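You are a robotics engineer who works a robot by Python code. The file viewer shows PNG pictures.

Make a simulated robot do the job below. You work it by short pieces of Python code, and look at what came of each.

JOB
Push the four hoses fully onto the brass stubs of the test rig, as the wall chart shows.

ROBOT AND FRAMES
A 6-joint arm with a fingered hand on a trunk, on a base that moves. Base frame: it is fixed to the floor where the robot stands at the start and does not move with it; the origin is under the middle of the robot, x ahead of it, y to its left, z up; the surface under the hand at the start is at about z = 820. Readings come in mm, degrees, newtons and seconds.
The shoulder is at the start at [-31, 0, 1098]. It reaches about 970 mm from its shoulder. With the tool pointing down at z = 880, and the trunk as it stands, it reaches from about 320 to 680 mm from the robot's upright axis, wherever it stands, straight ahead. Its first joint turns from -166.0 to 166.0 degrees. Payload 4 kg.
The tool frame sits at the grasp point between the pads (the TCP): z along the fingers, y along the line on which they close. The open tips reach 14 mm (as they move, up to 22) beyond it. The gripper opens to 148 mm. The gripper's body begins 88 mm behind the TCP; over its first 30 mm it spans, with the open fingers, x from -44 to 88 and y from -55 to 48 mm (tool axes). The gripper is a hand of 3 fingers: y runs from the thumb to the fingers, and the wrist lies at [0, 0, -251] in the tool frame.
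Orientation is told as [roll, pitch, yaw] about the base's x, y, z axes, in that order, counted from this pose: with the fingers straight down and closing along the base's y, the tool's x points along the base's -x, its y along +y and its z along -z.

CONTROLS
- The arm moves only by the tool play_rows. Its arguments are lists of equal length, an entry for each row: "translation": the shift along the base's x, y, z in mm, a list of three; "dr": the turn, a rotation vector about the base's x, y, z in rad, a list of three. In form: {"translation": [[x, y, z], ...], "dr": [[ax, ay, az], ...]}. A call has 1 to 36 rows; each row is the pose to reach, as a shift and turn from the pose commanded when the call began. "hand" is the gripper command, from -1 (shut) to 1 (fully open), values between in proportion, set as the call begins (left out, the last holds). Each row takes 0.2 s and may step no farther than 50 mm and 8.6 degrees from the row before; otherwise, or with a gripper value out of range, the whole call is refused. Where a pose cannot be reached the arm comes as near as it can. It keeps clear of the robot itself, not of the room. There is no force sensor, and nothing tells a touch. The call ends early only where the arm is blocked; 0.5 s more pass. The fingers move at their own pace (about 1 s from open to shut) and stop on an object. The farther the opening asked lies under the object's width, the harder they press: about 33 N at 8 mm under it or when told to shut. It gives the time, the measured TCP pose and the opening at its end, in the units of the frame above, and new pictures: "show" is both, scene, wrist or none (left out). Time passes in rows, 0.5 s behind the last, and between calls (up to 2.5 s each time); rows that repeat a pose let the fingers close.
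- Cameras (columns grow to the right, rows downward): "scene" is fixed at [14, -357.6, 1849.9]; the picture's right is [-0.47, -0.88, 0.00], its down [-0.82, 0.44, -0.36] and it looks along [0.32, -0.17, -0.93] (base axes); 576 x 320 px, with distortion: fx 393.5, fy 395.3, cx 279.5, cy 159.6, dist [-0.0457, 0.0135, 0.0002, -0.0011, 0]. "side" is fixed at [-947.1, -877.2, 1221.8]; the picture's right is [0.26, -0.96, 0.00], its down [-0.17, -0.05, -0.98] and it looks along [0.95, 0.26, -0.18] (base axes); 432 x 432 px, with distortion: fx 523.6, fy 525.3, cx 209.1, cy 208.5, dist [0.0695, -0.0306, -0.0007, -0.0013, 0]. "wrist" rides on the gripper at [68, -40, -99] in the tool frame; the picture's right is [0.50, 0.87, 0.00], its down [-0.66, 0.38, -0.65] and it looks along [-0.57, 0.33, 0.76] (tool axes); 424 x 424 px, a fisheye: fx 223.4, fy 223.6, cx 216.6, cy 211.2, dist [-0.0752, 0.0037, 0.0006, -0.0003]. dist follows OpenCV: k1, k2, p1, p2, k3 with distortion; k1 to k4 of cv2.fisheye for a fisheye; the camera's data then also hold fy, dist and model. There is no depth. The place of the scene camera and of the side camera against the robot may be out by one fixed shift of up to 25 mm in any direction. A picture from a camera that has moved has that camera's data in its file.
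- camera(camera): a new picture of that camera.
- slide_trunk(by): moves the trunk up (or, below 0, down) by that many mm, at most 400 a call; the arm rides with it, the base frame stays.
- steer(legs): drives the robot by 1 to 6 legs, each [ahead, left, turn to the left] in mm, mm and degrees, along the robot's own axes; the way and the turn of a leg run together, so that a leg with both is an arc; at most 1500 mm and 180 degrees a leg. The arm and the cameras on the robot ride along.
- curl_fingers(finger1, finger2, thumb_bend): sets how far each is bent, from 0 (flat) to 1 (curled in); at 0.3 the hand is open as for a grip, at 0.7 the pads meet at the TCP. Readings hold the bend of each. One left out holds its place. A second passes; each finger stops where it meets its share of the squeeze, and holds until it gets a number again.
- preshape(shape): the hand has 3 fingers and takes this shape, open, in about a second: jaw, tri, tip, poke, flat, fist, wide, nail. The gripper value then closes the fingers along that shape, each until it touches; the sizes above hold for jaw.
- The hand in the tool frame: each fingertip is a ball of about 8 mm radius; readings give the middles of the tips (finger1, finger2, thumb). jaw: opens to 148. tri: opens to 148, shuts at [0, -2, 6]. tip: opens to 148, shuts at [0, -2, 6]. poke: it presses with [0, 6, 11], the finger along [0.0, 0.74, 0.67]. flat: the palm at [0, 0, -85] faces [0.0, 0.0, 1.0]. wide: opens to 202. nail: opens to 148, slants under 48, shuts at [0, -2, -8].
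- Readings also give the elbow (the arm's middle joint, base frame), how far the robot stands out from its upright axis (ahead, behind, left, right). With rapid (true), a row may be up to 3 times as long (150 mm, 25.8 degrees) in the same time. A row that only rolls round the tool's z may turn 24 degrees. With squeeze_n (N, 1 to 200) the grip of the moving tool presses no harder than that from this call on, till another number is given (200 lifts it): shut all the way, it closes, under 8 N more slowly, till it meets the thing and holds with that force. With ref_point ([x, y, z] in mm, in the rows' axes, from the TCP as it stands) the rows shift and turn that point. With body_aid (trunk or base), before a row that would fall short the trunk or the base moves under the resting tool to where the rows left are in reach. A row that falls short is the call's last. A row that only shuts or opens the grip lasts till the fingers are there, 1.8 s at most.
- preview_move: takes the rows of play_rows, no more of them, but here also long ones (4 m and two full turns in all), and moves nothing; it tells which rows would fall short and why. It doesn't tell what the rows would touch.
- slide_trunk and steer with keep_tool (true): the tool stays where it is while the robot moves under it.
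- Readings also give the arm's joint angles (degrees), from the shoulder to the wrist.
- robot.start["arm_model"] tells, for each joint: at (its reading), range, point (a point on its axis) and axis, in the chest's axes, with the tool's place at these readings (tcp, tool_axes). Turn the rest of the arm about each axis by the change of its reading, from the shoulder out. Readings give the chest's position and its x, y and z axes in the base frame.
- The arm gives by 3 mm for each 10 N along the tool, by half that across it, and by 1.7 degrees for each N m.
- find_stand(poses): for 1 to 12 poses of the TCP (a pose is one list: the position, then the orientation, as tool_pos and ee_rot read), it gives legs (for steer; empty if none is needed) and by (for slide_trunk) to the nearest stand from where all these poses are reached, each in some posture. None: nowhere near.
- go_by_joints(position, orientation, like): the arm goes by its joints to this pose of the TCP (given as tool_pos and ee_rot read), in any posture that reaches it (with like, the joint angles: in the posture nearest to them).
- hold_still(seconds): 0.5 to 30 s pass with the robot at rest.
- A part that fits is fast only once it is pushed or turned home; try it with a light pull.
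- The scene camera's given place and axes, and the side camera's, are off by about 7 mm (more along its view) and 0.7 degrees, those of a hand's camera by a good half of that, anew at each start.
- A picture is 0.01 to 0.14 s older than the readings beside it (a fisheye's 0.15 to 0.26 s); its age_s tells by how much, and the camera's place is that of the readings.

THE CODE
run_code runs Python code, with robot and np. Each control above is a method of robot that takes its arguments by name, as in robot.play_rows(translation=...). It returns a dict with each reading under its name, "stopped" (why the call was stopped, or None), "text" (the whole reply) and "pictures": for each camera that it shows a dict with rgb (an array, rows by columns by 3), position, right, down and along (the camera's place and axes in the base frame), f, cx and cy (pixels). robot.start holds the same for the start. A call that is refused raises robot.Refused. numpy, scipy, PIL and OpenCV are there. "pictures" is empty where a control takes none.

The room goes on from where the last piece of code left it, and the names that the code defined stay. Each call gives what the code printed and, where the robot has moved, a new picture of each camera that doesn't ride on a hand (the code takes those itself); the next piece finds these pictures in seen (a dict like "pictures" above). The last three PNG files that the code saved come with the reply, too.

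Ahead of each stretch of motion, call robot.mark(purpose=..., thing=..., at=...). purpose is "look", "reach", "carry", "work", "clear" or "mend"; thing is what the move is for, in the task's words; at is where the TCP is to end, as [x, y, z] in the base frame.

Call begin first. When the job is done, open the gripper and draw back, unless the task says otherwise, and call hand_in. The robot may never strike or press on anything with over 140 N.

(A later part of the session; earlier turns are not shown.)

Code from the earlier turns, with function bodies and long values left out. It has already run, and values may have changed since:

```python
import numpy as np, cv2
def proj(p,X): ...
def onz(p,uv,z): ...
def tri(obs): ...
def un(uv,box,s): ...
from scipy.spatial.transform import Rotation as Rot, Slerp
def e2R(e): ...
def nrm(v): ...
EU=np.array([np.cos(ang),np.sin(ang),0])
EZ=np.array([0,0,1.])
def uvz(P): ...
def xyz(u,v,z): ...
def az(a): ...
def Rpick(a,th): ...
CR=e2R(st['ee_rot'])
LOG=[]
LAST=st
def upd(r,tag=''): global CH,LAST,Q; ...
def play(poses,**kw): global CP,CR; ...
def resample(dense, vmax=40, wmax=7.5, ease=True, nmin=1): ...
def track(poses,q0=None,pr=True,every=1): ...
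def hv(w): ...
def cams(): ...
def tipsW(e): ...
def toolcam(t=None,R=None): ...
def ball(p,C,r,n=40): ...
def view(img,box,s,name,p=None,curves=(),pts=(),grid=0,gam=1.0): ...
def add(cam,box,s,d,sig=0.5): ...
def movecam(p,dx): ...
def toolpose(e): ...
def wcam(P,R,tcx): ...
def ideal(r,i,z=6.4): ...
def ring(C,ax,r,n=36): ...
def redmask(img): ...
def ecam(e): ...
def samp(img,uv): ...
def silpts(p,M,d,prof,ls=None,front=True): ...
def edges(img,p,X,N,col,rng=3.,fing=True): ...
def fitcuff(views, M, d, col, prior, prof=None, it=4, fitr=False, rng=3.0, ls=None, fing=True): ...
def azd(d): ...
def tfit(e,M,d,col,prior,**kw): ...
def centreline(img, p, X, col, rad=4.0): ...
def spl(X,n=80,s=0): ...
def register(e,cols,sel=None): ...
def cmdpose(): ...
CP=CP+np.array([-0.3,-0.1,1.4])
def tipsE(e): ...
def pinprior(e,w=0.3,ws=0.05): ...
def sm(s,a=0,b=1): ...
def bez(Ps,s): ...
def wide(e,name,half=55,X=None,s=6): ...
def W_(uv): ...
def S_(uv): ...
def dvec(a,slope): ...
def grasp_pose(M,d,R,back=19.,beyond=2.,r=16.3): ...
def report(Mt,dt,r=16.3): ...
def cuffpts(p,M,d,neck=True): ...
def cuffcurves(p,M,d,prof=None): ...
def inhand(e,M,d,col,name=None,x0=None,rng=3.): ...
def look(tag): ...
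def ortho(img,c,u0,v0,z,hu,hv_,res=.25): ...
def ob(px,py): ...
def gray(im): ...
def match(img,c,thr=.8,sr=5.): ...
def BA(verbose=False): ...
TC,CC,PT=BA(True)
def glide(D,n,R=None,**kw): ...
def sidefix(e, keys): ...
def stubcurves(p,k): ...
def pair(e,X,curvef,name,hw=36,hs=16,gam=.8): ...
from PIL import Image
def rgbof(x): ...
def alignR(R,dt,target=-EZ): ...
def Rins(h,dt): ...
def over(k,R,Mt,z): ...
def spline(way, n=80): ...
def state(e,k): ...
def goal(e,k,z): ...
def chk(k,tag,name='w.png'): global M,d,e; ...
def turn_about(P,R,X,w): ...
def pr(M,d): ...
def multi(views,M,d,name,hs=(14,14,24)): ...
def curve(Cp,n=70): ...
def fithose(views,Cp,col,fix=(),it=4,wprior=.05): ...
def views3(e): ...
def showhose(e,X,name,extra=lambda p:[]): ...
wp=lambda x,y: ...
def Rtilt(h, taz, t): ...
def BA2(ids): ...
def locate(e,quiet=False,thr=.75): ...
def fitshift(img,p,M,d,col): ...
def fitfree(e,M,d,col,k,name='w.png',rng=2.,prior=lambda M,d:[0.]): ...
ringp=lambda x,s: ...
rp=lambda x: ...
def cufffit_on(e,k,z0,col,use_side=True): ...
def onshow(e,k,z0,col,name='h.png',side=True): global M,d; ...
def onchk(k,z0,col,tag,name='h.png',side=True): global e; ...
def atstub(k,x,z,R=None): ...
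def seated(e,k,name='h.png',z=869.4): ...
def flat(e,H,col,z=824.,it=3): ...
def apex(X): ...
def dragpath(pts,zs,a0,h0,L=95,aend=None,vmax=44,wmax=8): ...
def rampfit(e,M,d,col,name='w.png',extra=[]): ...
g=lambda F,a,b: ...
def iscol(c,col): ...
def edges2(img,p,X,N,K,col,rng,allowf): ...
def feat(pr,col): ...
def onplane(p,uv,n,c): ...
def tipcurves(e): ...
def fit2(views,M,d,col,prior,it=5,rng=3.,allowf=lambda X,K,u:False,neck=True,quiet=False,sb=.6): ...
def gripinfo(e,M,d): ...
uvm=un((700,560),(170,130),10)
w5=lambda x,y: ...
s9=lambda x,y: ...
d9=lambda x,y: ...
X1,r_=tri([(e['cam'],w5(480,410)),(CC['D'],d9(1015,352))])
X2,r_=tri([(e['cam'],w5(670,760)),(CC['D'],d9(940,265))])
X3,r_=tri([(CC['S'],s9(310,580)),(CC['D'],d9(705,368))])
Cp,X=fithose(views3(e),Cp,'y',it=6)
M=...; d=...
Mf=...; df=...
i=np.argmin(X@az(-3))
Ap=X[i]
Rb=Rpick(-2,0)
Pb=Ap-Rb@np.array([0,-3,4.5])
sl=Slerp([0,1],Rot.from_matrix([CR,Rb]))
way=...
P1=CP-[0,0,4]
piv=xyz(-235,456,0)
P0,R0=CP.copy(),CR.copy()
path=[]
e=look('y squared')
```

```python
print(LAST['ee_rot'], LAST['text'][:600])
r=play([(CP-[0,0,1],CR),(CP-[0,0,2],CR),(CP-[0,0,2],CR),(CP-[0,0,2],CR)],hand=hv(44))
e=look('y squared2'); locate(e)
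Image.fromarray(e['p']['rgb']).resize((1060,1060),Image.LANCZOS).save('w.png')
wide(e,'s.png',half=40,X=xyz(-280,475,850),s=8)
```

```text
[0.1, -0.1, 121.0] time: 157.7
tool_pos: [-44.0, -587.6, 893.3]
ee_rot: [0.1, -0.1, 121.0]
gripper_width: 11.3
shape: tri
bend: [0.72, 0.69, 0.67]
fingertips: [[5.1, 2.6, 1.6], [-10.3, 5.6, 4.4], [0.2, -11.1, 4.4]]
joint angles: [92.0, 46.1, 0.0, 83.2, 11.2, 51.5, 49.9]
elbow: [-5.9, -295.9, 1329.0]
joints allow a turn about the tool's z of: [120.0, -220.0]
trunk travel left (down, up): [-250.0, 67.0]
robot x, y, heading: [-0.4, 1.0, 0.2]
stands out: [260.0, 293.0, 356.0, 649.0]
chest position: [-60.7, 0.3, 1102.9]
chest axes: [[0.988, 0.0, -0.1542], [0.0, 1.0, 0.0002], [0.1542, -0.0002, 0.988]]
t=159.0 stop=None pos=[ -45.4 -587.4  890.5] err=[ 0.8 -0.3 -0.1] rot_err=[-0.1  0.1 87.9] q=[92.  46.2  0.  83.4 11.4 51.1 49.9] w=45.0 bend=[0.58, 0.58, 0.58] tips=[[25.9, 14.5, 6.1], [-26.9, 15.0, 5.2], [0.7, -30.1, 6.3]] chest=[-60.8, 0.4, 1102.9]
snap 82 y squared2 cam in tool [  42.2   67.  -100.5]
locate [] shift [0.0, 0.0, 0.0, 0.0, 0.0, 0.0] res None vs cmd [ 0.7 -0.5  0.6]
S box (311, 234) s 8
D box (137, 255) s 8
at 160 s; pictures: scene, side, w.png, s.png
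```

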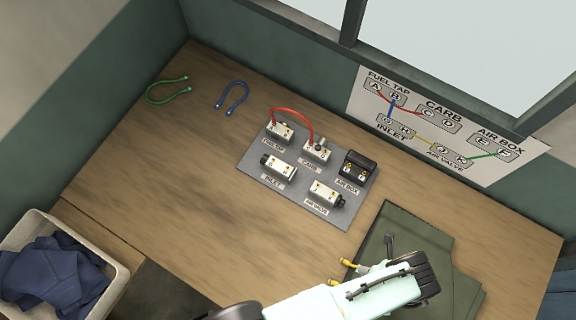

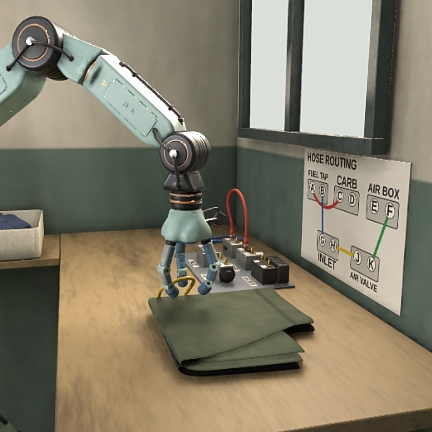

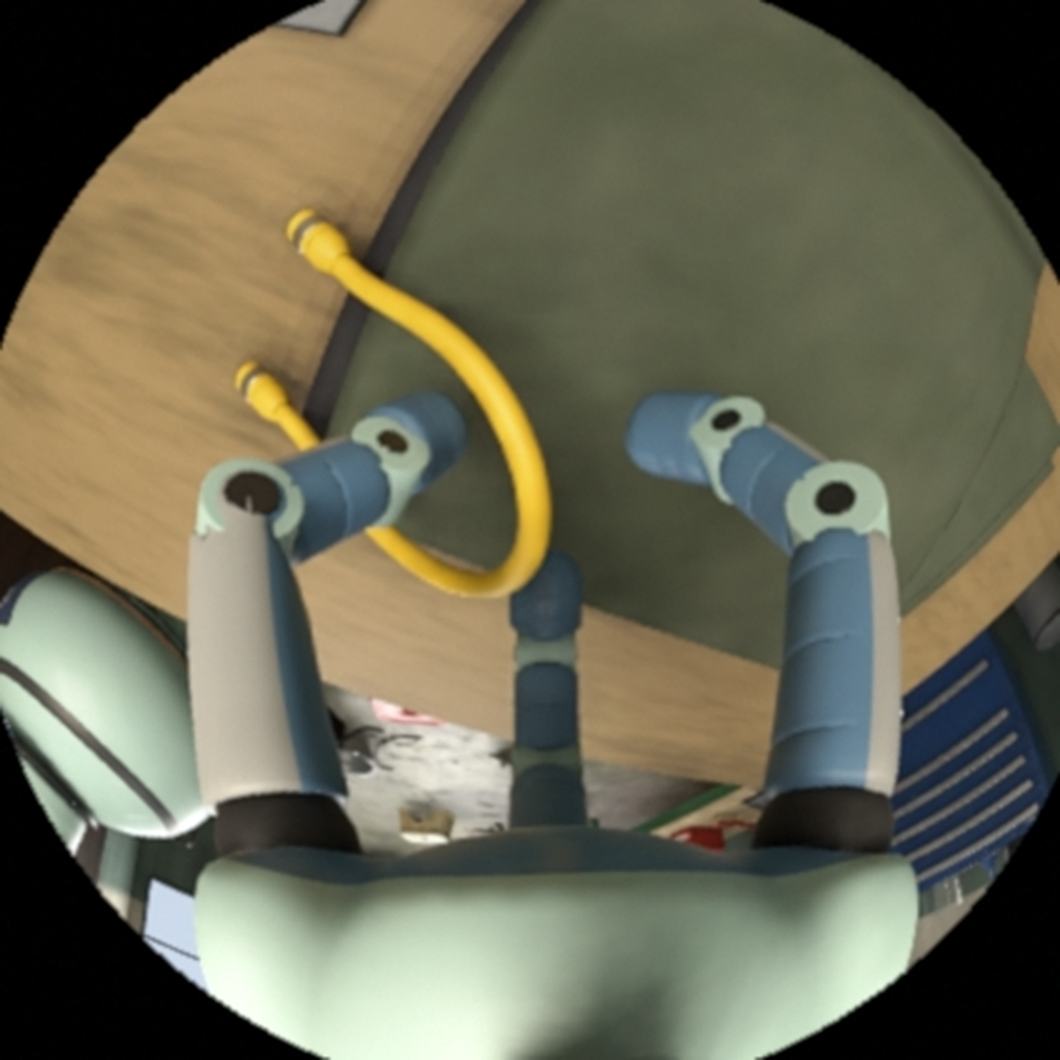

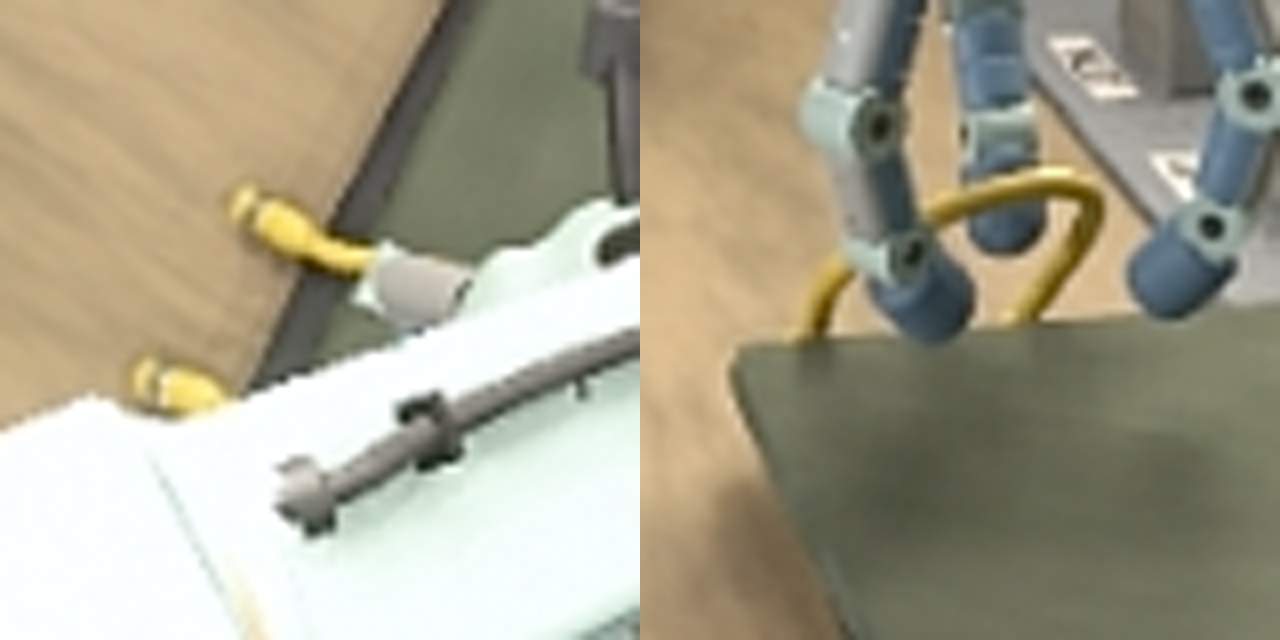

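```python
R0=np.diag([-1.,1,-1])
for i in (81,82): LOG[i]['MR']=e2R(LAST['ee_rot'])
upd(LAST); locate(e)
Mb=onz(CC['S'],un((240,203),(311,234),8),824); print(uvz(Mb))
Mb,db=rampfit(e,Mb,dvec(25,38),'y')
```

```text
t=159.0 stop=None pos=[ -45.4 -587.4  890.5] err=[ 0.8 -0.3 -0.1] rot_err=[-0.1  0.  -0.1] q=[92.  46.2  0.  83.4 11.4 51.1 49.9] w=45.0 bend=[0.58, 0.58, 0.58] tips=[[25.9, 14.5, 6.1], [-26.9, 15.0, 5.2], [0.7, -30.1, 6.3]] chest=[-60.8, 0.4, 1102.9]
locate [] shift [0.0, 0.0, 0.0, 0.0, 0.0, 0.0] res None vs cmd [ 0.7 -0.5  0.6]
[-243.1  497.6  824. ]
fit2: [{'sil': 26, 'neck': 0, 'mouth': 15, 'b1': 10, 'b2': 13}, {'sil': 29, 'neck': 0, 'mouth': 10, 'b1': 0, 'b2': 12}] bias [0.  0.7] rms 0.89
mouth [-247.2  496.6  833.8] az 23.2 slope 31.7
at 160 s; pictures: w.png
```

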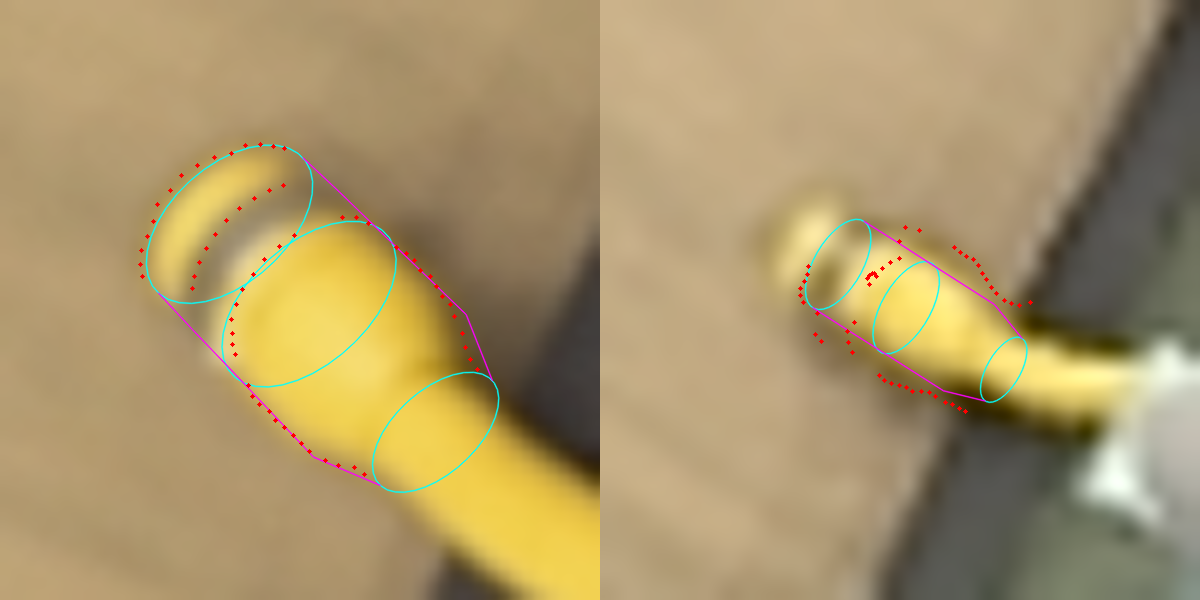

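```python
def feat(pr,col):
    r,g,b=pr[...,0],pr[...,1],pr[...,2]
    return {'r':r-g,'y':(r+g)/2-1.3*b,'g':g-.9*r,'b':b-.8*g}[col]
X,r_=tri([(e['cam'],proj(e['cam'],Mb)),(CC['S'],un((240,203),(311,234),8))]); print(uvz(X),r_)
Mb,db=rampfit(e,X,dvec(24,36),'y')
```

```text
[-244.   495.8  828.2] [array([-0.9, -1.6]), array([0.3, 0.7])]
fit2: [{'sil': 19, 'neck': 0, 'mouth': 15, 'b1': 10, 'b2': 12}, {'sil': 29, 'neck': 0, 'mouth': 9, 'b1': 0, 'b2': 10}] bias [-0.4 -0.1] rms 0.84
mouth [-247.4  496.6  834. ] az 23.6 slope 33.4
at 160 s; pictures: w.png
```

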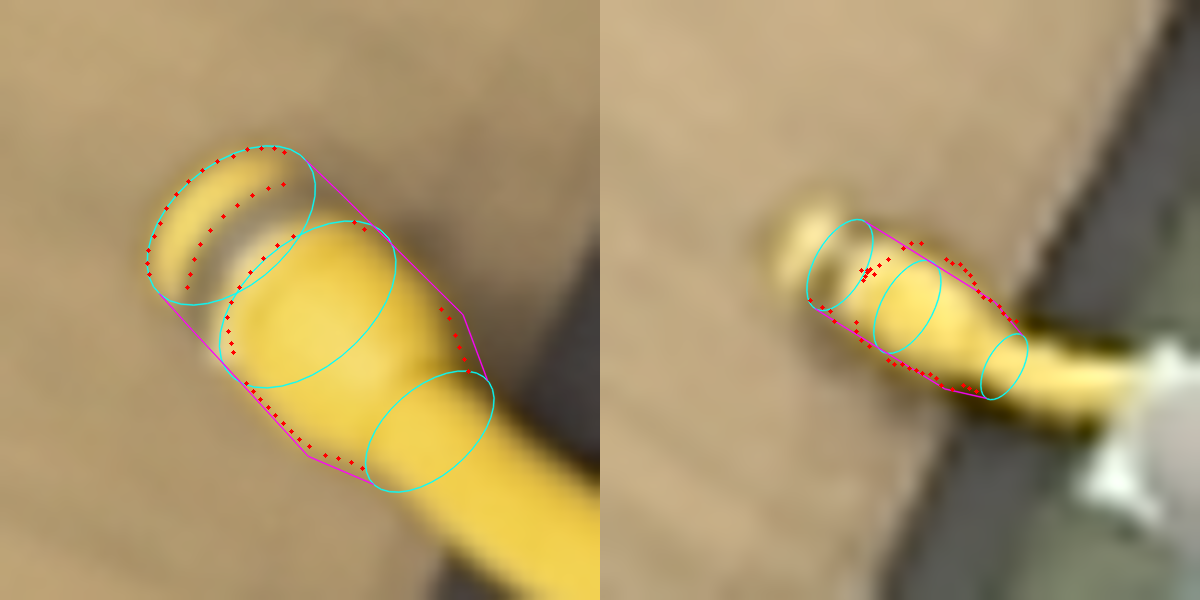

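```python
e82=e
Mb=xyz(-242,496,825); db=dvec(25,36)
Rg=Rpick(28,7); Pg=grasp_pose(Mb,db,Rg,19,2.5); Ppre=Pg+EZ*30+EU*0
sl=Slerp([0,1],Rot.from_matrix([CR,Rg]))
way=[(CP,CR),(CP+xyz(2,0,24),CR),(CP+xyz(35,7,38),sl(.4).as_matrix()),(Ppre+xyz(-14,-2,30),sl(.9).as_matrix()),(Ppre,Rg)]
path=resample(spline(way),vmax=28,wmax=8)+[(Ppre,Rg)]*2; print(len(path))
robot.mark(purpose='reach',thing='end of the yellow hose',at=[float(x) for x in Pg])
r=play(path[:3]); r=play(path[3:],hand=hv(24),squeeze_n=20)
e=look('y pre3'); locate(e)
def two(ea,eb,M,d,col,name='w.png',prior=None):
    pr=prior or (lambda M,d:[(M[2]-824)/3.])
    V=[(ea['p']['rgb'],ea['cam']),(eb['p']['rgb'],eb['cam'])]
    M,d,E=fit2(V,M,d,col,pr,rng=3,neck=False)
    print('mouth',uvz(M),'az %.1f slope %.1f'%(azd(d),np.degrees(np.arcsin(-d[2]))))
    ims=[]
    for (img,p),Ev in zip(V,E):
        u=proj(p,M-12*d); h=30; box=(int(u[0])-h,int(u[1])-h,int(u[0])+h,int(u[1])+h); s=10
        a=view(img,box,s,None,p,cuffcurves(p,M,d),gam=.8)
        for j,q,n in Ev: cv2.circle(a,tuple(int(x) for x in np.round((q-box[:2]+.5)*s-.5)),2,(255,0,0),-1)
        ims.append(a)
    Image.fromarray(np.hstack(ims)).save(name)
    return M,d
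Mb,db=two(e,e82,Mb,db,'y')
```

```text
10
t=160.7 stop=None pos=[ -22.1 -579.9  928.7] err=[ 2.4 -0.6  0.9] rot_err=[-0.1  0.   0.3] q=[91.1 42.3  0.  83.5 12.7 56.  51.1] w=44.3 bend=[0.58, 0.58, 0.58] tips=[[25.9, 14.5, 6.1], [-25.9, 15.2, 6.5], [0.7, -30.1, 6.3]] chest=[-61.0, 0.3, 1102.8]
t=162.1 stop=None pos=[  40.7 -551.3  870.3] err=[ 0.5  2.2 -1.2] rot_err=[-0.1 -0.   0.2] q=[85.8 44.8  0.  88.8 19.8 50.3 52.5] w=23.3 bend=[0.64, 0.64, 0.64] tips=[[17.0, 10.1, 5.9], [-17.1, 9.5, 5.8], [0.0, -19.5, 6.1]] chest=[-60.9, 0.4, 1102.9]
snap 83 y pre3 cam in tool [  68.8  -40.1 -100.4]
locate [] shift [0.0, 0.0, 0.0, 0.0, 0.0, 0.0] res None vs cmd [ 1.5 -2.6 -0.6]
fit2: [{'sil': 16, 'neck': 0, 'mouth': 12, 'b1': 13, 'b2': 15}, {'sil': 17, 'neck': 0, 'mouth': 15, 'b1': 10, 'b2': 12}] bias [-0.2  0.1] rms 0.32
mouth [-244.8  493.8  825.3] az 23.6 slope 33.6
at 162 s; pictures: scene, side, w.png
```

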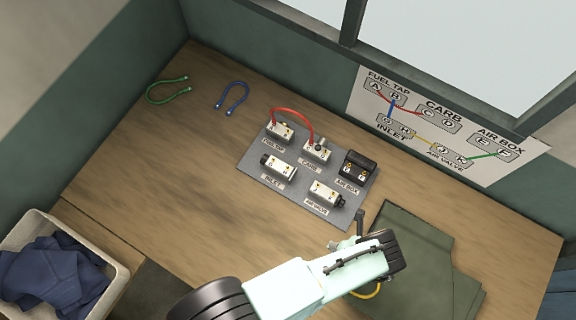

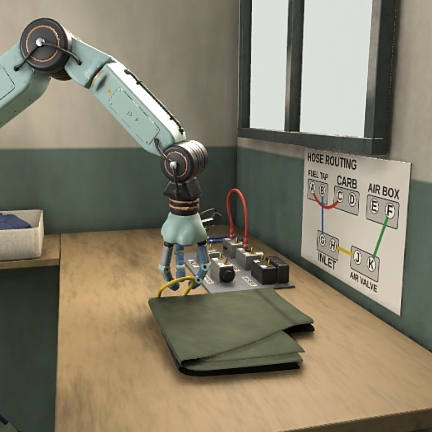

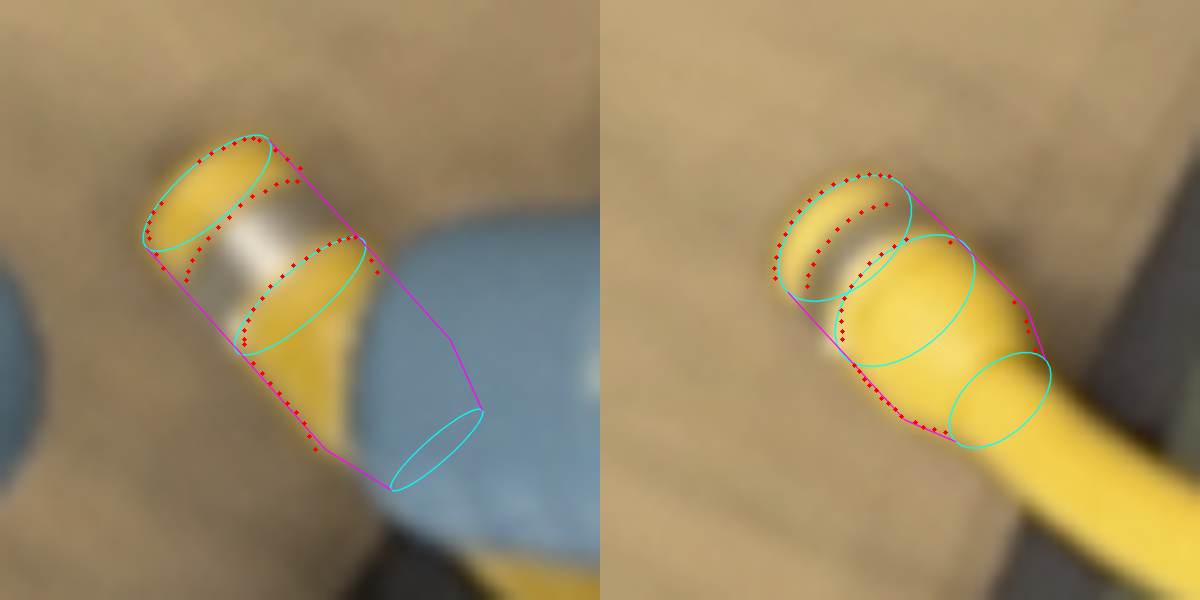

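```python
Rg=Rpick(28,7); Pg=CP+(grasp_pose(Mb,db,Rg,18.5,2.5)-e['P'])*[1,1,0]; Pg[2]=839.0; print(uvz(Pg),uvz(grasp_pose(Mb,db,Rg,18.5,2.5)))
P0=CP.copy(); path=[(P0+(Pg-P0)*s+EU*du,Rg) for s,du in ((.2,2),(.55,3.5),(.85,2.5),(1,.5),(1,0),(1,0))]
r=play(path,hand=hv(21))
e=look('y at2'); locate(e)
M,d,E=fit2([(e['p']['rgb'],e['cam'])],Mb,db,'y',lambda M,d:[(M[2]-824.3)/.05]*4+[(d[2]-db[2])/.02],allowf=lambda X,K,u:K[0]=='sil',neck=False)
print(uvz(M),azd(d),d[2]); Mt=e['R'].T@(M-e['P']); dt=e['R'].T@d; gripinfo(e,Mt,dt)
box=(185,145,265,230)
Image.fromarray(np.hstack([view(e['p']['rgb'],box,8,None,TC,cuffcurves(TC,Mt,dt),gam=.7),view(LOG[25]['p']['rgb'],box,8,None,gam=.7)])).save('h.png')
```

```text
[-255.7  494.7  839. ] [-254.2  492.2  840.8]
t=163.8 stop=None pos=[  37.2 -556.5  839.8] err=[ 0.6 -0.8  0.8] rot_err=[-0.3  0.1  0.4] q=[85.6 48.3  0.  87.9 20.7 47.8 51.4] w=20.7 bend=[0.65, 0.65, 0.64] tips=[[15.3, 6.7, 5.5], [-15.9, 8.3, 5.9], [-0.3, -19.6, 6.3]] chest=[-60.5, 0.9, 1103.9]
snap 84 y at2 cam in tool [ 68.6 -42.1 -99.2]
locate [] shift [0.0, 0.0, 0.0, 0.0, 0.0, 0.0] res None vs cmd [ 1.6 -0.1  1.4]
fit2: [{'sil': 26, 'neck': 0, 'mouth': 6, 'b1': 12, 'b2': 15}] bias [0.1] rms 0.24
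[-246.3  493.7  824.3] 26.644032091538264 -0.5907609256003828
mouth [-1.4, -5.8, 16.9] phi 47.0 side 1.3 back 17.3 beyond 0.9 x -1.5| thumb back -2.9 dist 17.2
at 164 s; pictures: scene, side, h.png
```

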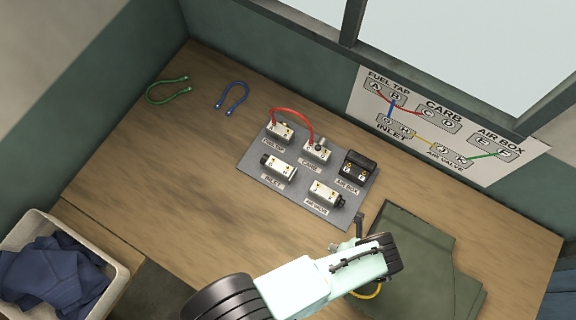

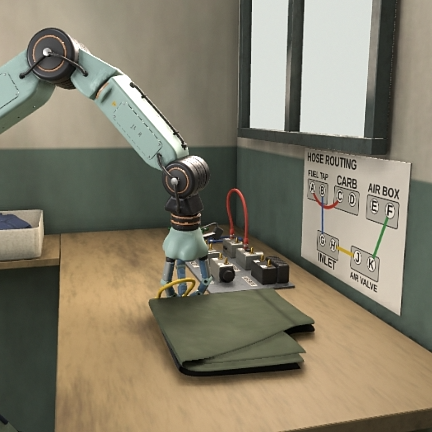

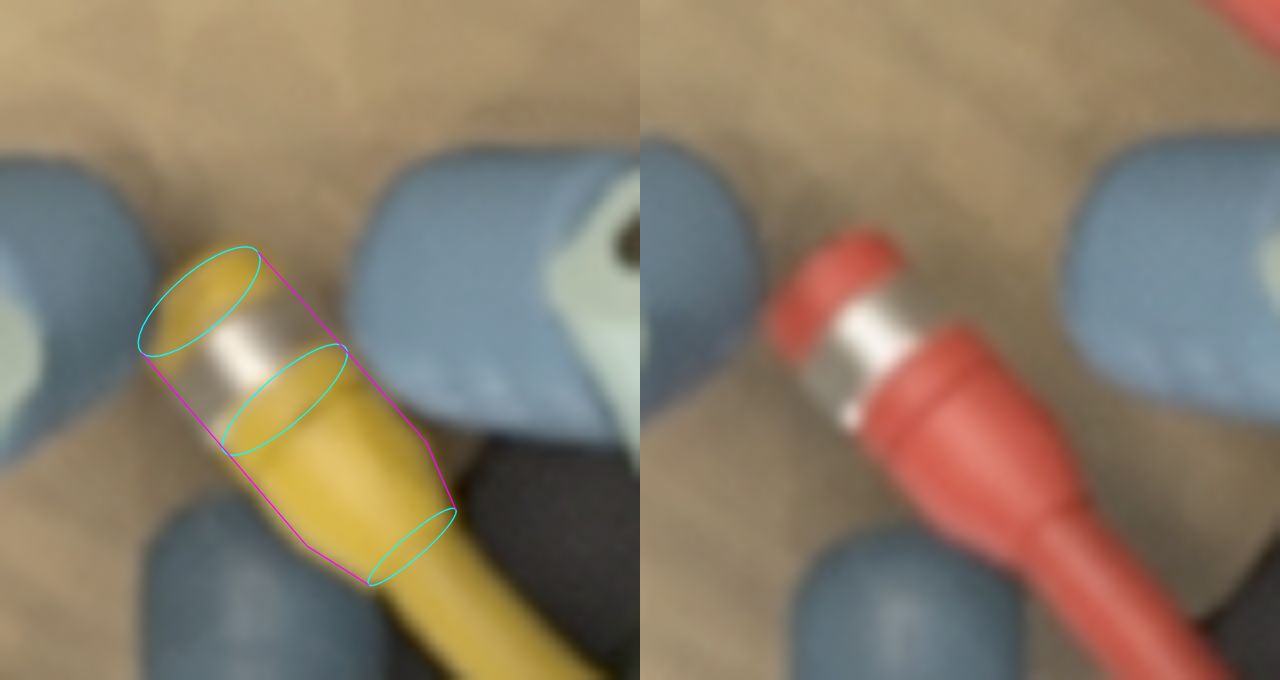

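```python
P1=CP+xyz(-2.2,-1.2,-2.2)
r=play([(P1,CR)]*2)
upd(robot.curl_fingers(finger1=.72,finger2=.72,thumb_bend=.675))
e=look('y grip2'); locate(e)
Image.fromarray(np.hstack([view(x['p']['rgb'],box,6,None,gam=.7) for x in (e,LOG[74],LOG[28])])).save('h.png')
```

```text
t=164.7 stop=None pos=[  36.5 -555.   838.8] err=[2.4 0.8 2. ] rot_err=[-0.4  0.   0.4] q=[85.9 48.4  0.  88.  20.8 47.5 50.9] w=22.1 bend=[0.65, 0.65, 0.64] tips=[[15.2, 7.6, 5.1], [-15.3, 9.1, 4.8], [-0.3, -19.6, 6.3]] chest=[-60.3, 1.2, 1103.9]
t=165.6 stop=None pos=[  37.1 -555.1  838.9] err=[3.  0.7 2.1] rot_err=[-0.2 -0.   0.2] q=[86.  48.5  0.  87.9 20.9 47.8 50.9] w=7.6 bend=[0.66, 0.66, 0.68] tips=[[13.0, 5.4, 7.8], [-11.0, 5.6, 8.9], [0.8, -13.4, 7.2]] chest=[-60.5, 1.2, 1103.9]
snap 85 y grip2 cam in tool [ 67.9 -38.4 -99.3]
locate [] shift [0.0, 0.0, 0.0, 0.0, 0.0, 0.0] res None vs cmd [ 2.1 -0.7  2.5]
at 166 s; pictures: scene, side, h.png
```

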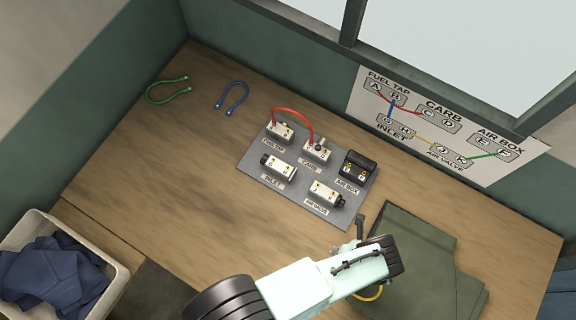

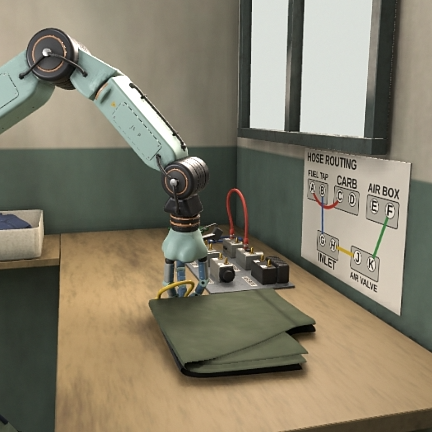

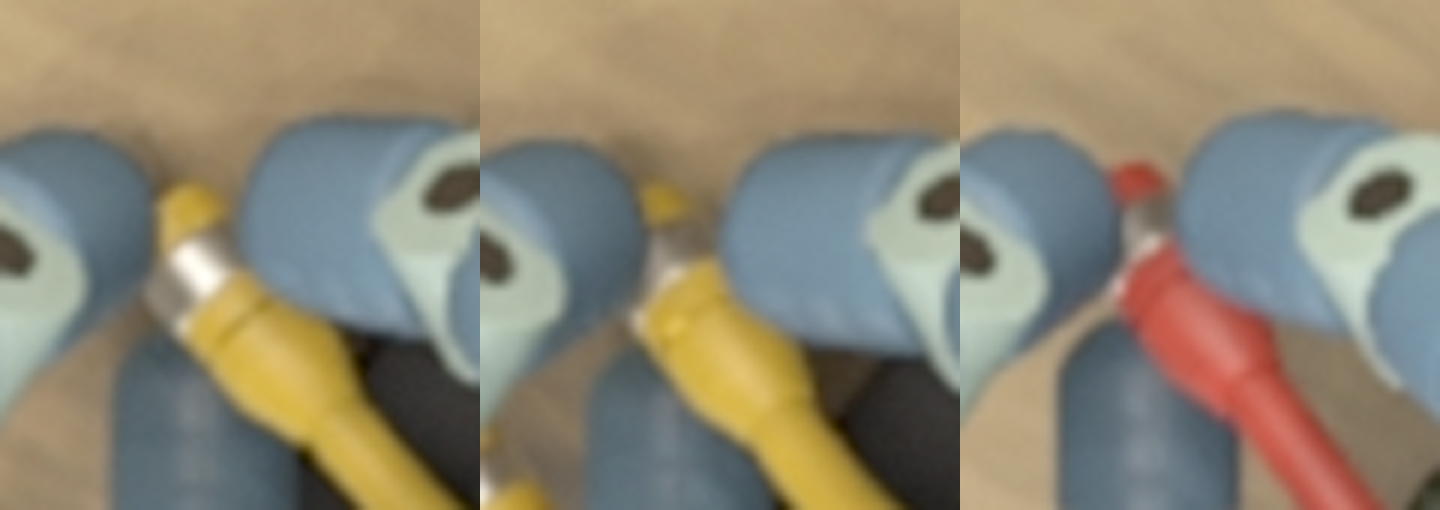

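```python
P0=CP.copy()
r=play([(P0+xyz(*x),CR) for x in ((3,0,2.5),(9,0,3),(15,0,3),(17,0,2.5))])
P0=CP.copy(); Rg=Rpick(28,11); sl=Slerp([0,1],Rot.from_matrix([CR,Rg]))
r=play([(P0+xyz(*x),sl(s).as_matrix()) for x,s in (((0,0,0),0),((-1,0,0),.3),((-4,0,0),.8),((-5.5,0,-.5),1),((-5.5,0,-.5),1),((-5.5,0,-.5),1))],hand=hv(24))
e=look('y at3'); locate(e)
M,d,E=fit2([(e['p']['rgb'],e['cam'])],xyz(-233,493,824.3),dvec(26,31),'y',lambda M,d:[(M[2]-824.3)/.05]*4+[(d[2]+.52)/.04],allowf=lambda X,K,u:K[0]=='sil',neck=False)
print(uvz(M),azd(d),d[2]); Mt=e['R'].T@(M-e['P']); dt=e['R'].T@d; gripinfo(e,Mt,dt)
Image.fromarray(np.hstack([view(e['p']['rgb'],box,8,None,TC,cuffcurves(TC,Mt,dt),gam=.7),view(LOG[25]['p']['rgb'],box,8,None,gam=.7)])).save('h.png')
```

```text
t=166.9 stop=None pos=[  48.6 -546.9  840.5] err=[-0.1  0.1  1.2] rot_err=[-0.2 -0.   0.3] q=[84.4 47.2  0.  89.9 21.1 46.5 52.1] w=8.3 bend=[0.65, 0.66, 0.66] tips=[[13.6, 4.9, 9.9], [-11.0, 5.6, 8.9], [0.2, -14.1, 4.3]] chest=[-61.0, 0.5, 1103.9]
t=168.8 stop=None pos=[  44.1 -550.2  839.3] err=[ 0.1 -0.3  0.5] rot_err=[ 0.1 -0.   0.2] q=[86.5 49.2  0.  87.2 24.6 50.7 47.9] w=24.8 bend=[0.63, 0.63, 0.63] tips=[[17.1, 9.7, 5.4], [-18.0, 10.1, 5.8], [0.4, -20.2, 5.7]] chest=[-60.8, 0.4, 1103.9]
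snap 86 y at3 cam in tool [ 69.2 -39.9 -98.8]
locate [] shift [0.0, 0.0, 0.0, 0.0, 0.0, 0.0] res None vs cmd [ 0.2 -0.7  0.6]
fit2: [{'sil': 9, 'neck': 0, 'mouth': 2, 'b1': 10, 'b2': 15}] bias [0.1] rms 0.27
[-234.2  491.6  824.3] 35.244516739707876 -0.4751133738572216
mouth [-1.8, -8.8, 17.1] phi 50.4 side -6.1 back 21.7 beyond 3.1 x 1.0| thumb back -1.3 dist 16.2
at 169 s; pictures: scene, side, h.png
```

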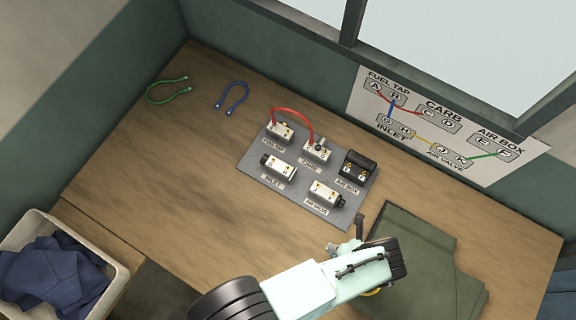

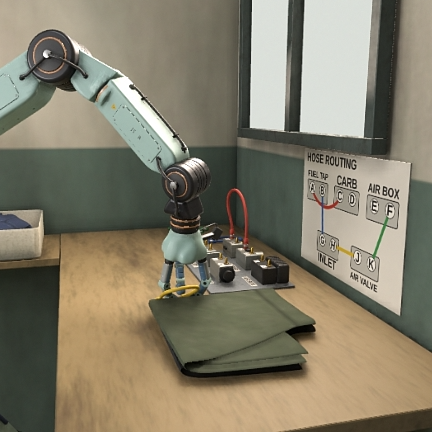

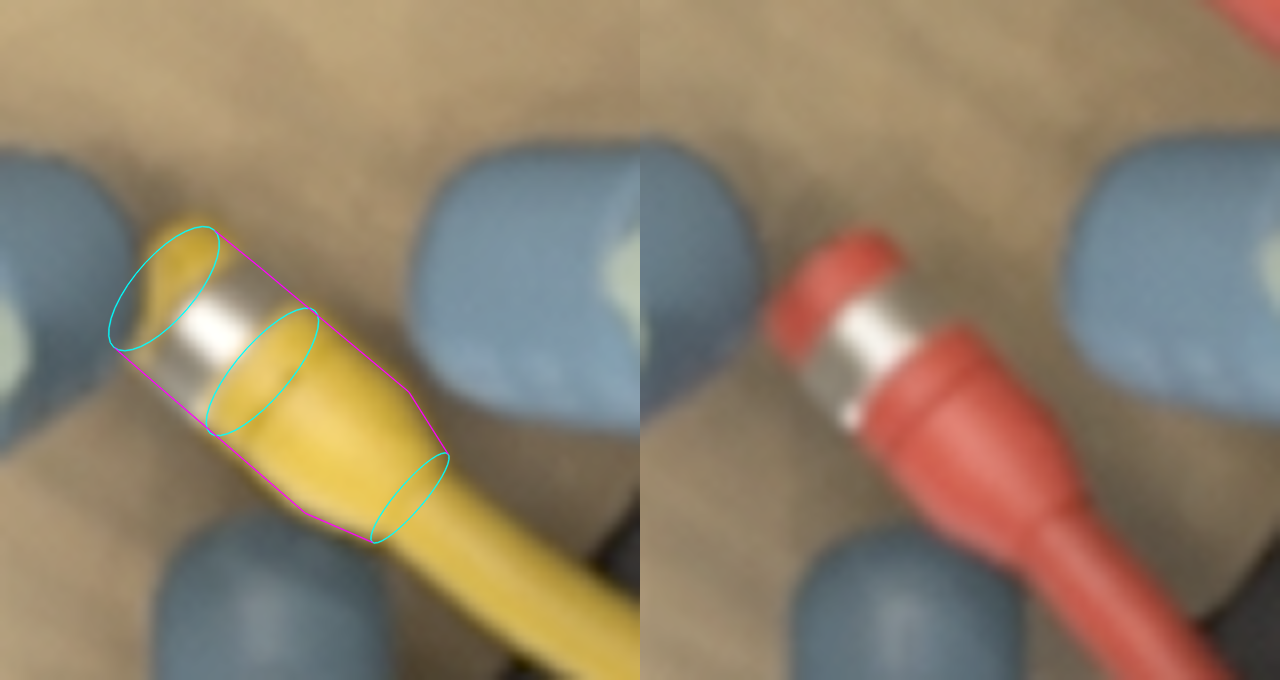

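```python
upd(robot.curl_fingers(finger1=.72,finger2=.72,thumb_bend=.68))
ea=look('y grip3')
robot.mark(purpose='carry',thing='yellow hose to stub J',at=[float(x) for x in PT['J']+[0,0,30]])
P0=CP.copy(); r=play([(P0+xyz(*x),CR) for x in ((1,0,4),(3,0,12),(5,0,22),(6,0,25))])
e=look('y lift3'); locate(e)
Image.fromarray(np.hstack([view(x['p']['rgb'],box,6,None,gam=.7) for x in (ea,e,LOG[28])])).save('h.png')
wide(e,'s.png',half=35,X=xyz(-260,480,880),s=9)
```

```text
t=170.1 stop=None pos=[  45.1 -550.9  841.3] err=[ 1.1 -1.   2.5] rot_err=[ 0.1 -0.   0.2] q=[86.6 49.2  0.  86.9 24.6 51.  47.9] w=5.3 bend=[0.67, 0.66, 0.67] tips=[[10.7, 5.0, 6.6], [-12.1, 5.7, 7.8], [0.5, -10.9, 3.8]] chest=[-61.0, 0.5, 1103.8]
snap 87 y grip3 cam in tool [ 68.8 -37.7 -97.5]
t=171.2 stop=None pos=[  48.2 -545.9  862.5] err=[-0.9  0.9 -1.3] rot_err=[0.1 0.  0.2] q=[86.5 46.3  0.  88.2 24.  52.4 49. ] w=4.9 bend=[0.67, 0.66, 0.69] tips=[[12.7, 4.7, 8.3], [-11.9, 5.3, 7.5], [-0.3, -10.9, 7.1]] chest=[-60.8, 0.5, 1103.9]
snap 88 y lift3 cam in tool [ 68.4 -39.8 -99.5]
locate [] shift [0.0, 0.0, 0.0, 0.0, 0.0, 0.0] res None vs cmd [-0.3 -2.4 -0.8]
S box (312, 232) s 9
D box (142, 242) s 9
at 171 s; pictures: scene, side, h.png, s.png
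```

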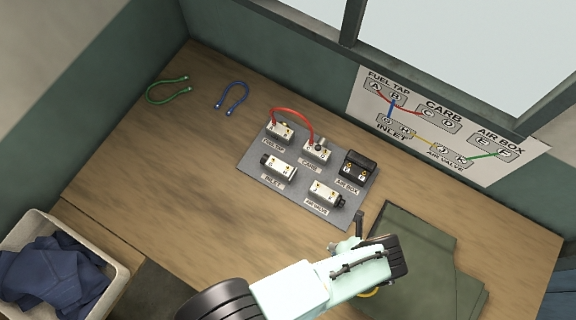

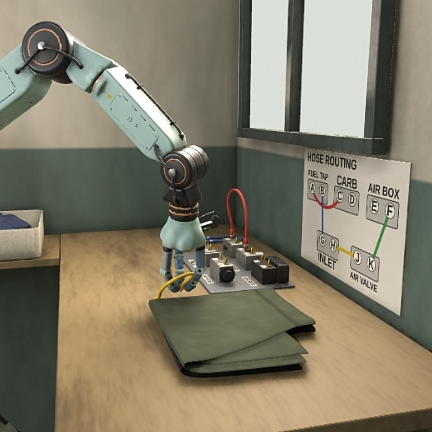

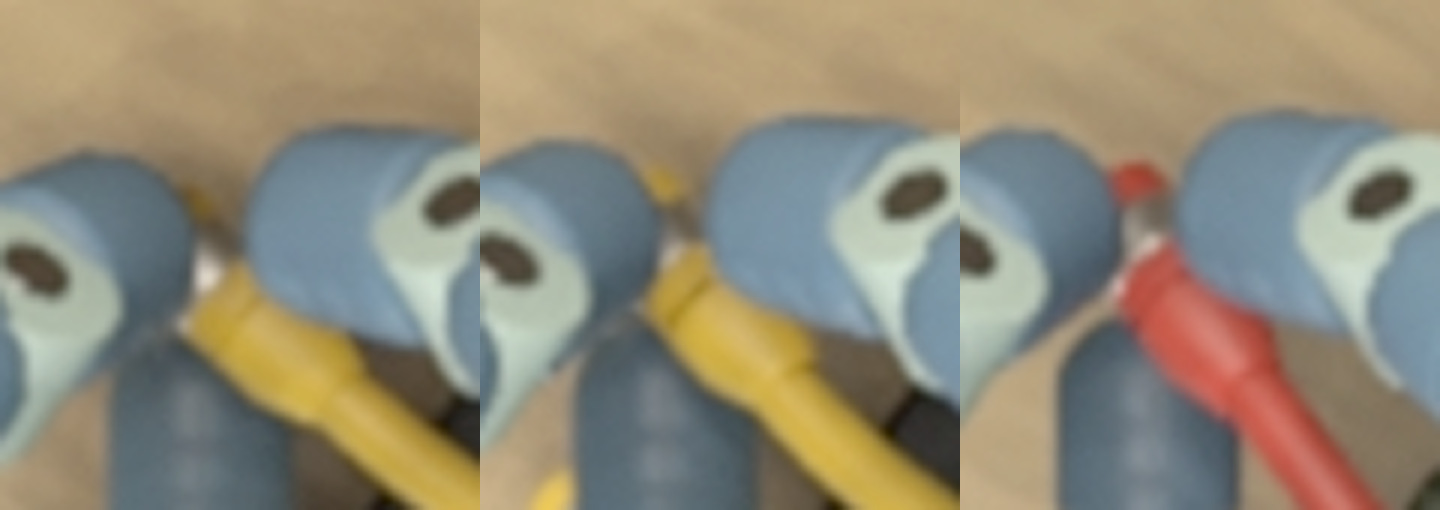

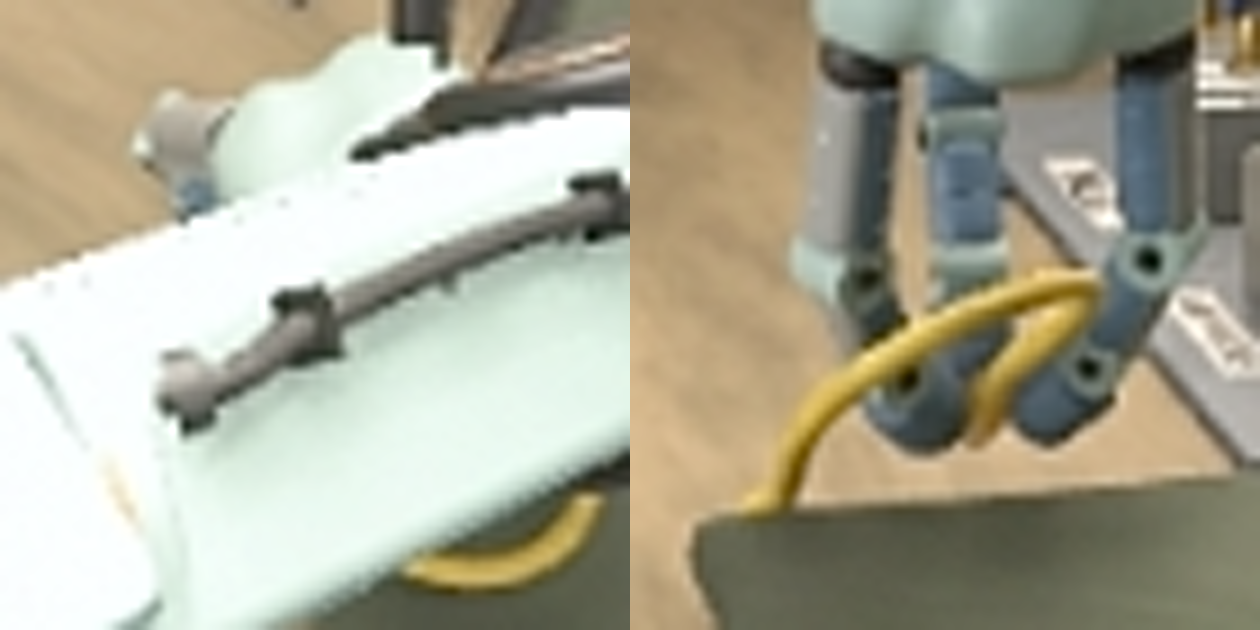

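```python
def inhand(e,M,d,col,name=None,rng=3.,xoff=0.):
    t=e['tips']; mid=(t[0]+t[1])/2
    def pr(M,d):
        ax=M-d*((M-mid)@d); return [(ax[0]-mid[0]-xoff)/.1]*3+[d[0]/.12]
    def af(X,K,u): return K[0] in('sil','neck') and K[1]>15 and X[0]-(M[0]-d[0]*K[1])<0
    M,d,E=fit2([(e['p']['rgb'],TC)],M,d,col,pr,allowf=af,rng=rng,sb=.3); gripinfo(e,M,d)
    if name:
        im=view(e['p']['rgb'],(185,145,265,230),12,None,TC,cuffcurves(TC,M,d),gam=.6)
        for i,q,n in E[0]: cv2.circle(im,tuple(int(x) for x in np.round((q-[185,145]+.5)*12-.5)),3,(255,0,0) if col!='r' else (255,255,0),-1)
        Image.fromarray(im).save(name)
    return M,d
Mt,dt=inhand(e,np.array([-1,-7,21.]),nrm([-.1,-.66,.74]),'y','h.png')
for h in (31,45,60):
    R=Rins(h,dt); track([(over('J',R,Mt,892),R)])
```

```text
fit2: [{'sil': 17, 'neck': 3, 'mouth': 4, 'b1': 3, 'b2': 10}] bias [-0.1] rms 0.19
mouth [-0.4, -5.9, 18.2] phi 41.2 side -3.2 back 15.0 beyond 1.4 x 0.0| thumb back 5.1 dist 11.1
0 tcp [-94.5 620.  909.6] z [-6.6  0.4 -7.5] q [ 50.4  50.9   0.   70.  -38.9  63.7 120.9] e 0.0 wrist [  70.6  609.6 1098. ] elb [  45.2  309.9 1272.3]
0 tcp [-94.9 618.2 909.6] z [-6.3  2.  -7.5] q [ 50.5  45.    0.   82.6 -46.5  50.3 118.2] e 0.0 wrist [  62.8  568.2 1098. ] elb [  45.5  289.8 1305.6]
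0 tcp [-95.7 616.4 909.6] z [-5.6  3.6 -7.5] q [ 51.9  40.    0.   93.7 -57.3  36.6 117. ] e 0.0 wrist [  43.7  527.3 1098. ] elb [  39.6  271.  1332.9]
at 171 s; pictures: h.png
```

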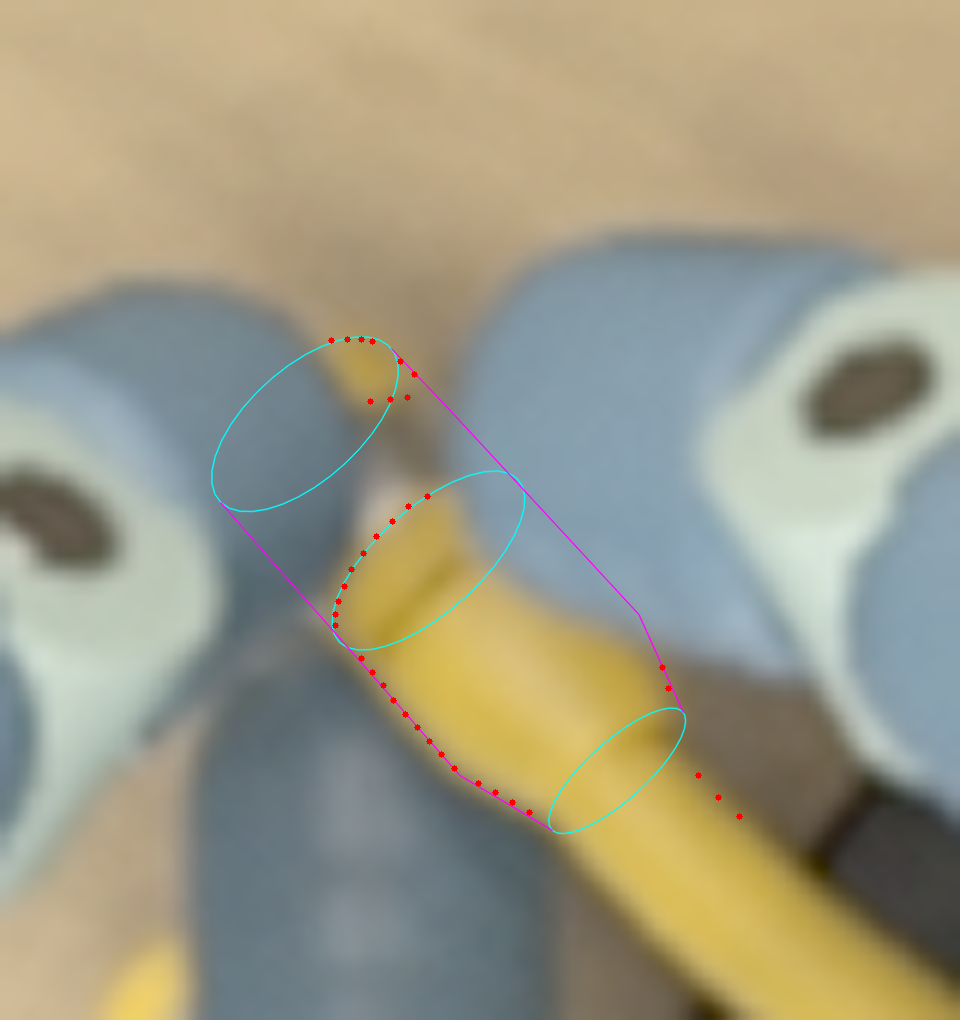

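```python
RJ=Rins(45,dt); PJ=over('J',RJ,Mt,893)+xyz(-.5,1,-.5)
sl=Slerp([0,1],Rot.from_matrix([CR,RJ]))
way=[(CP,CR),(CP+xyz(12,2,40),sl(.15).as_matrix()),(xyz(-185,525,945),sl(.55).as_matrix()),(xyz(-118,590,940),sl(.95).as_matrix()),(PJ+xyz(-3,-4,10),RJ),(PJ,RJ)]
path=resample(spline(way),vmax=30,wmax=7)+[(PJ,RJ)]*2; print(len(path)); track(path,every=4)
r=play(path)
e=look('y hoverJ'); locate(e)
Mt,dt=inhand(e,Mt,dt,'y'); M,d=state(e,'J')
Image.fromarray(e['p']['rgb']).resize((1060,1060),Image.LANCZOS).save('h.png')
pair(e,PT['J'],lambda p:cuffcurves(p,M,d)+stubcurves(p,'J'),'w.png')
wide(e,'s.png',half=45,X=xyz(-110,590,900),s=7)
```

```text
14
0 tcp [-238.4  493.3  873.2] z [ 1.6  0.1 -9.9] q [85.7 44.6  0.  89.3 22.5 51.3 50.5] e 0.0 wrist [-278.4  489.9 1120.7] elb [-125.7  261.  1333.2]
4 tcp [-198.3  514.5  938.2] z [-2.1  0.7 -9.7] q [73.5 32.   0.  97.4 -3.6 41.  74.9] e 0.0 wrist [-145.2  496.  1182.5] elb [ -45.9  229.9 1383. ]
8 tcp [-123.   584.4  942.5] z [-5.7  1.8 -8. ] q [ 55.   37.1   0.   90.7 -41.3  46.4 112.5] e 0.0 wrist [  20.5  540.  1143.2] elb [  26.1  259.9 1349.1]
12 tcp [-95.4 619.2 910.1] z [-6.3  2.  -7.5] q [ 50.6  45.1   0.   82.3 -46.4  50.4 117.9] e 0.0 wrist [  62.3  569.2 1098.5] elb [  45.2  290.2 1305.2]
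13 tcp [-95.4 619.2 910.1] z [-6.3  2.  -7.5] q [ 50.6  45.1   0.   82.3 -46.4  50.4 117.9] e 0.0 wrist [  62.3  569.2 1098.5] elb [  45.2  290.2 1305.2]
t=174.3 stop=None pos=[ 238.9 -580.4  911.3] err=[ 0.8 -1.   1.2] rot_err=[-0.1  0.1  0.1] q=[ 50.6  44.9   0.   82.2 -46.4  50.6 117.8] w=5.2 bend=[0.67, 0.66, 0.67] tips=[[10.7, 4.2, 8.7], [-12.0, 4.0, 8.1], [0.4, -13.4, 5.4]] chest=[-60.8, 0.4, 1103.9]
snap 89 y hoverJ cam in tool [ 68.8 -38.8 -99.3]
locate ['tC', 'tD', 'tE', 'tF', 'tH', 'l3', 'l4', 'l5', 'l6'] shift [0.25, -0.2, -0.34, -0.23, 0.25, -0.02] res 0.49 vs cmd [0.1 0.5 1.6]
fit2: [{'sil': 18, 'neck': 6, 'mouth': 3, 'b1': 3, 'b2': 4}] bias [-0.3] rms 0.37
mouth [0.6, -9.2, 17.0] phi 54.6 side 4.4 back 15.9 beyond 0.6 x -0.0| thumb back 3.3 dist 12.0
mouth-stub [2.84, 1.86, 11.31] z 893.0 dir [0.248, 0.073, -0.966]
box (161, 134) s 8.0
box (204, 236) s 18.0
S box (270, 149) s 7
D box (164, 202) s 7
at 175 s; pictures: scene, side, h.png, w.png, s.png
```

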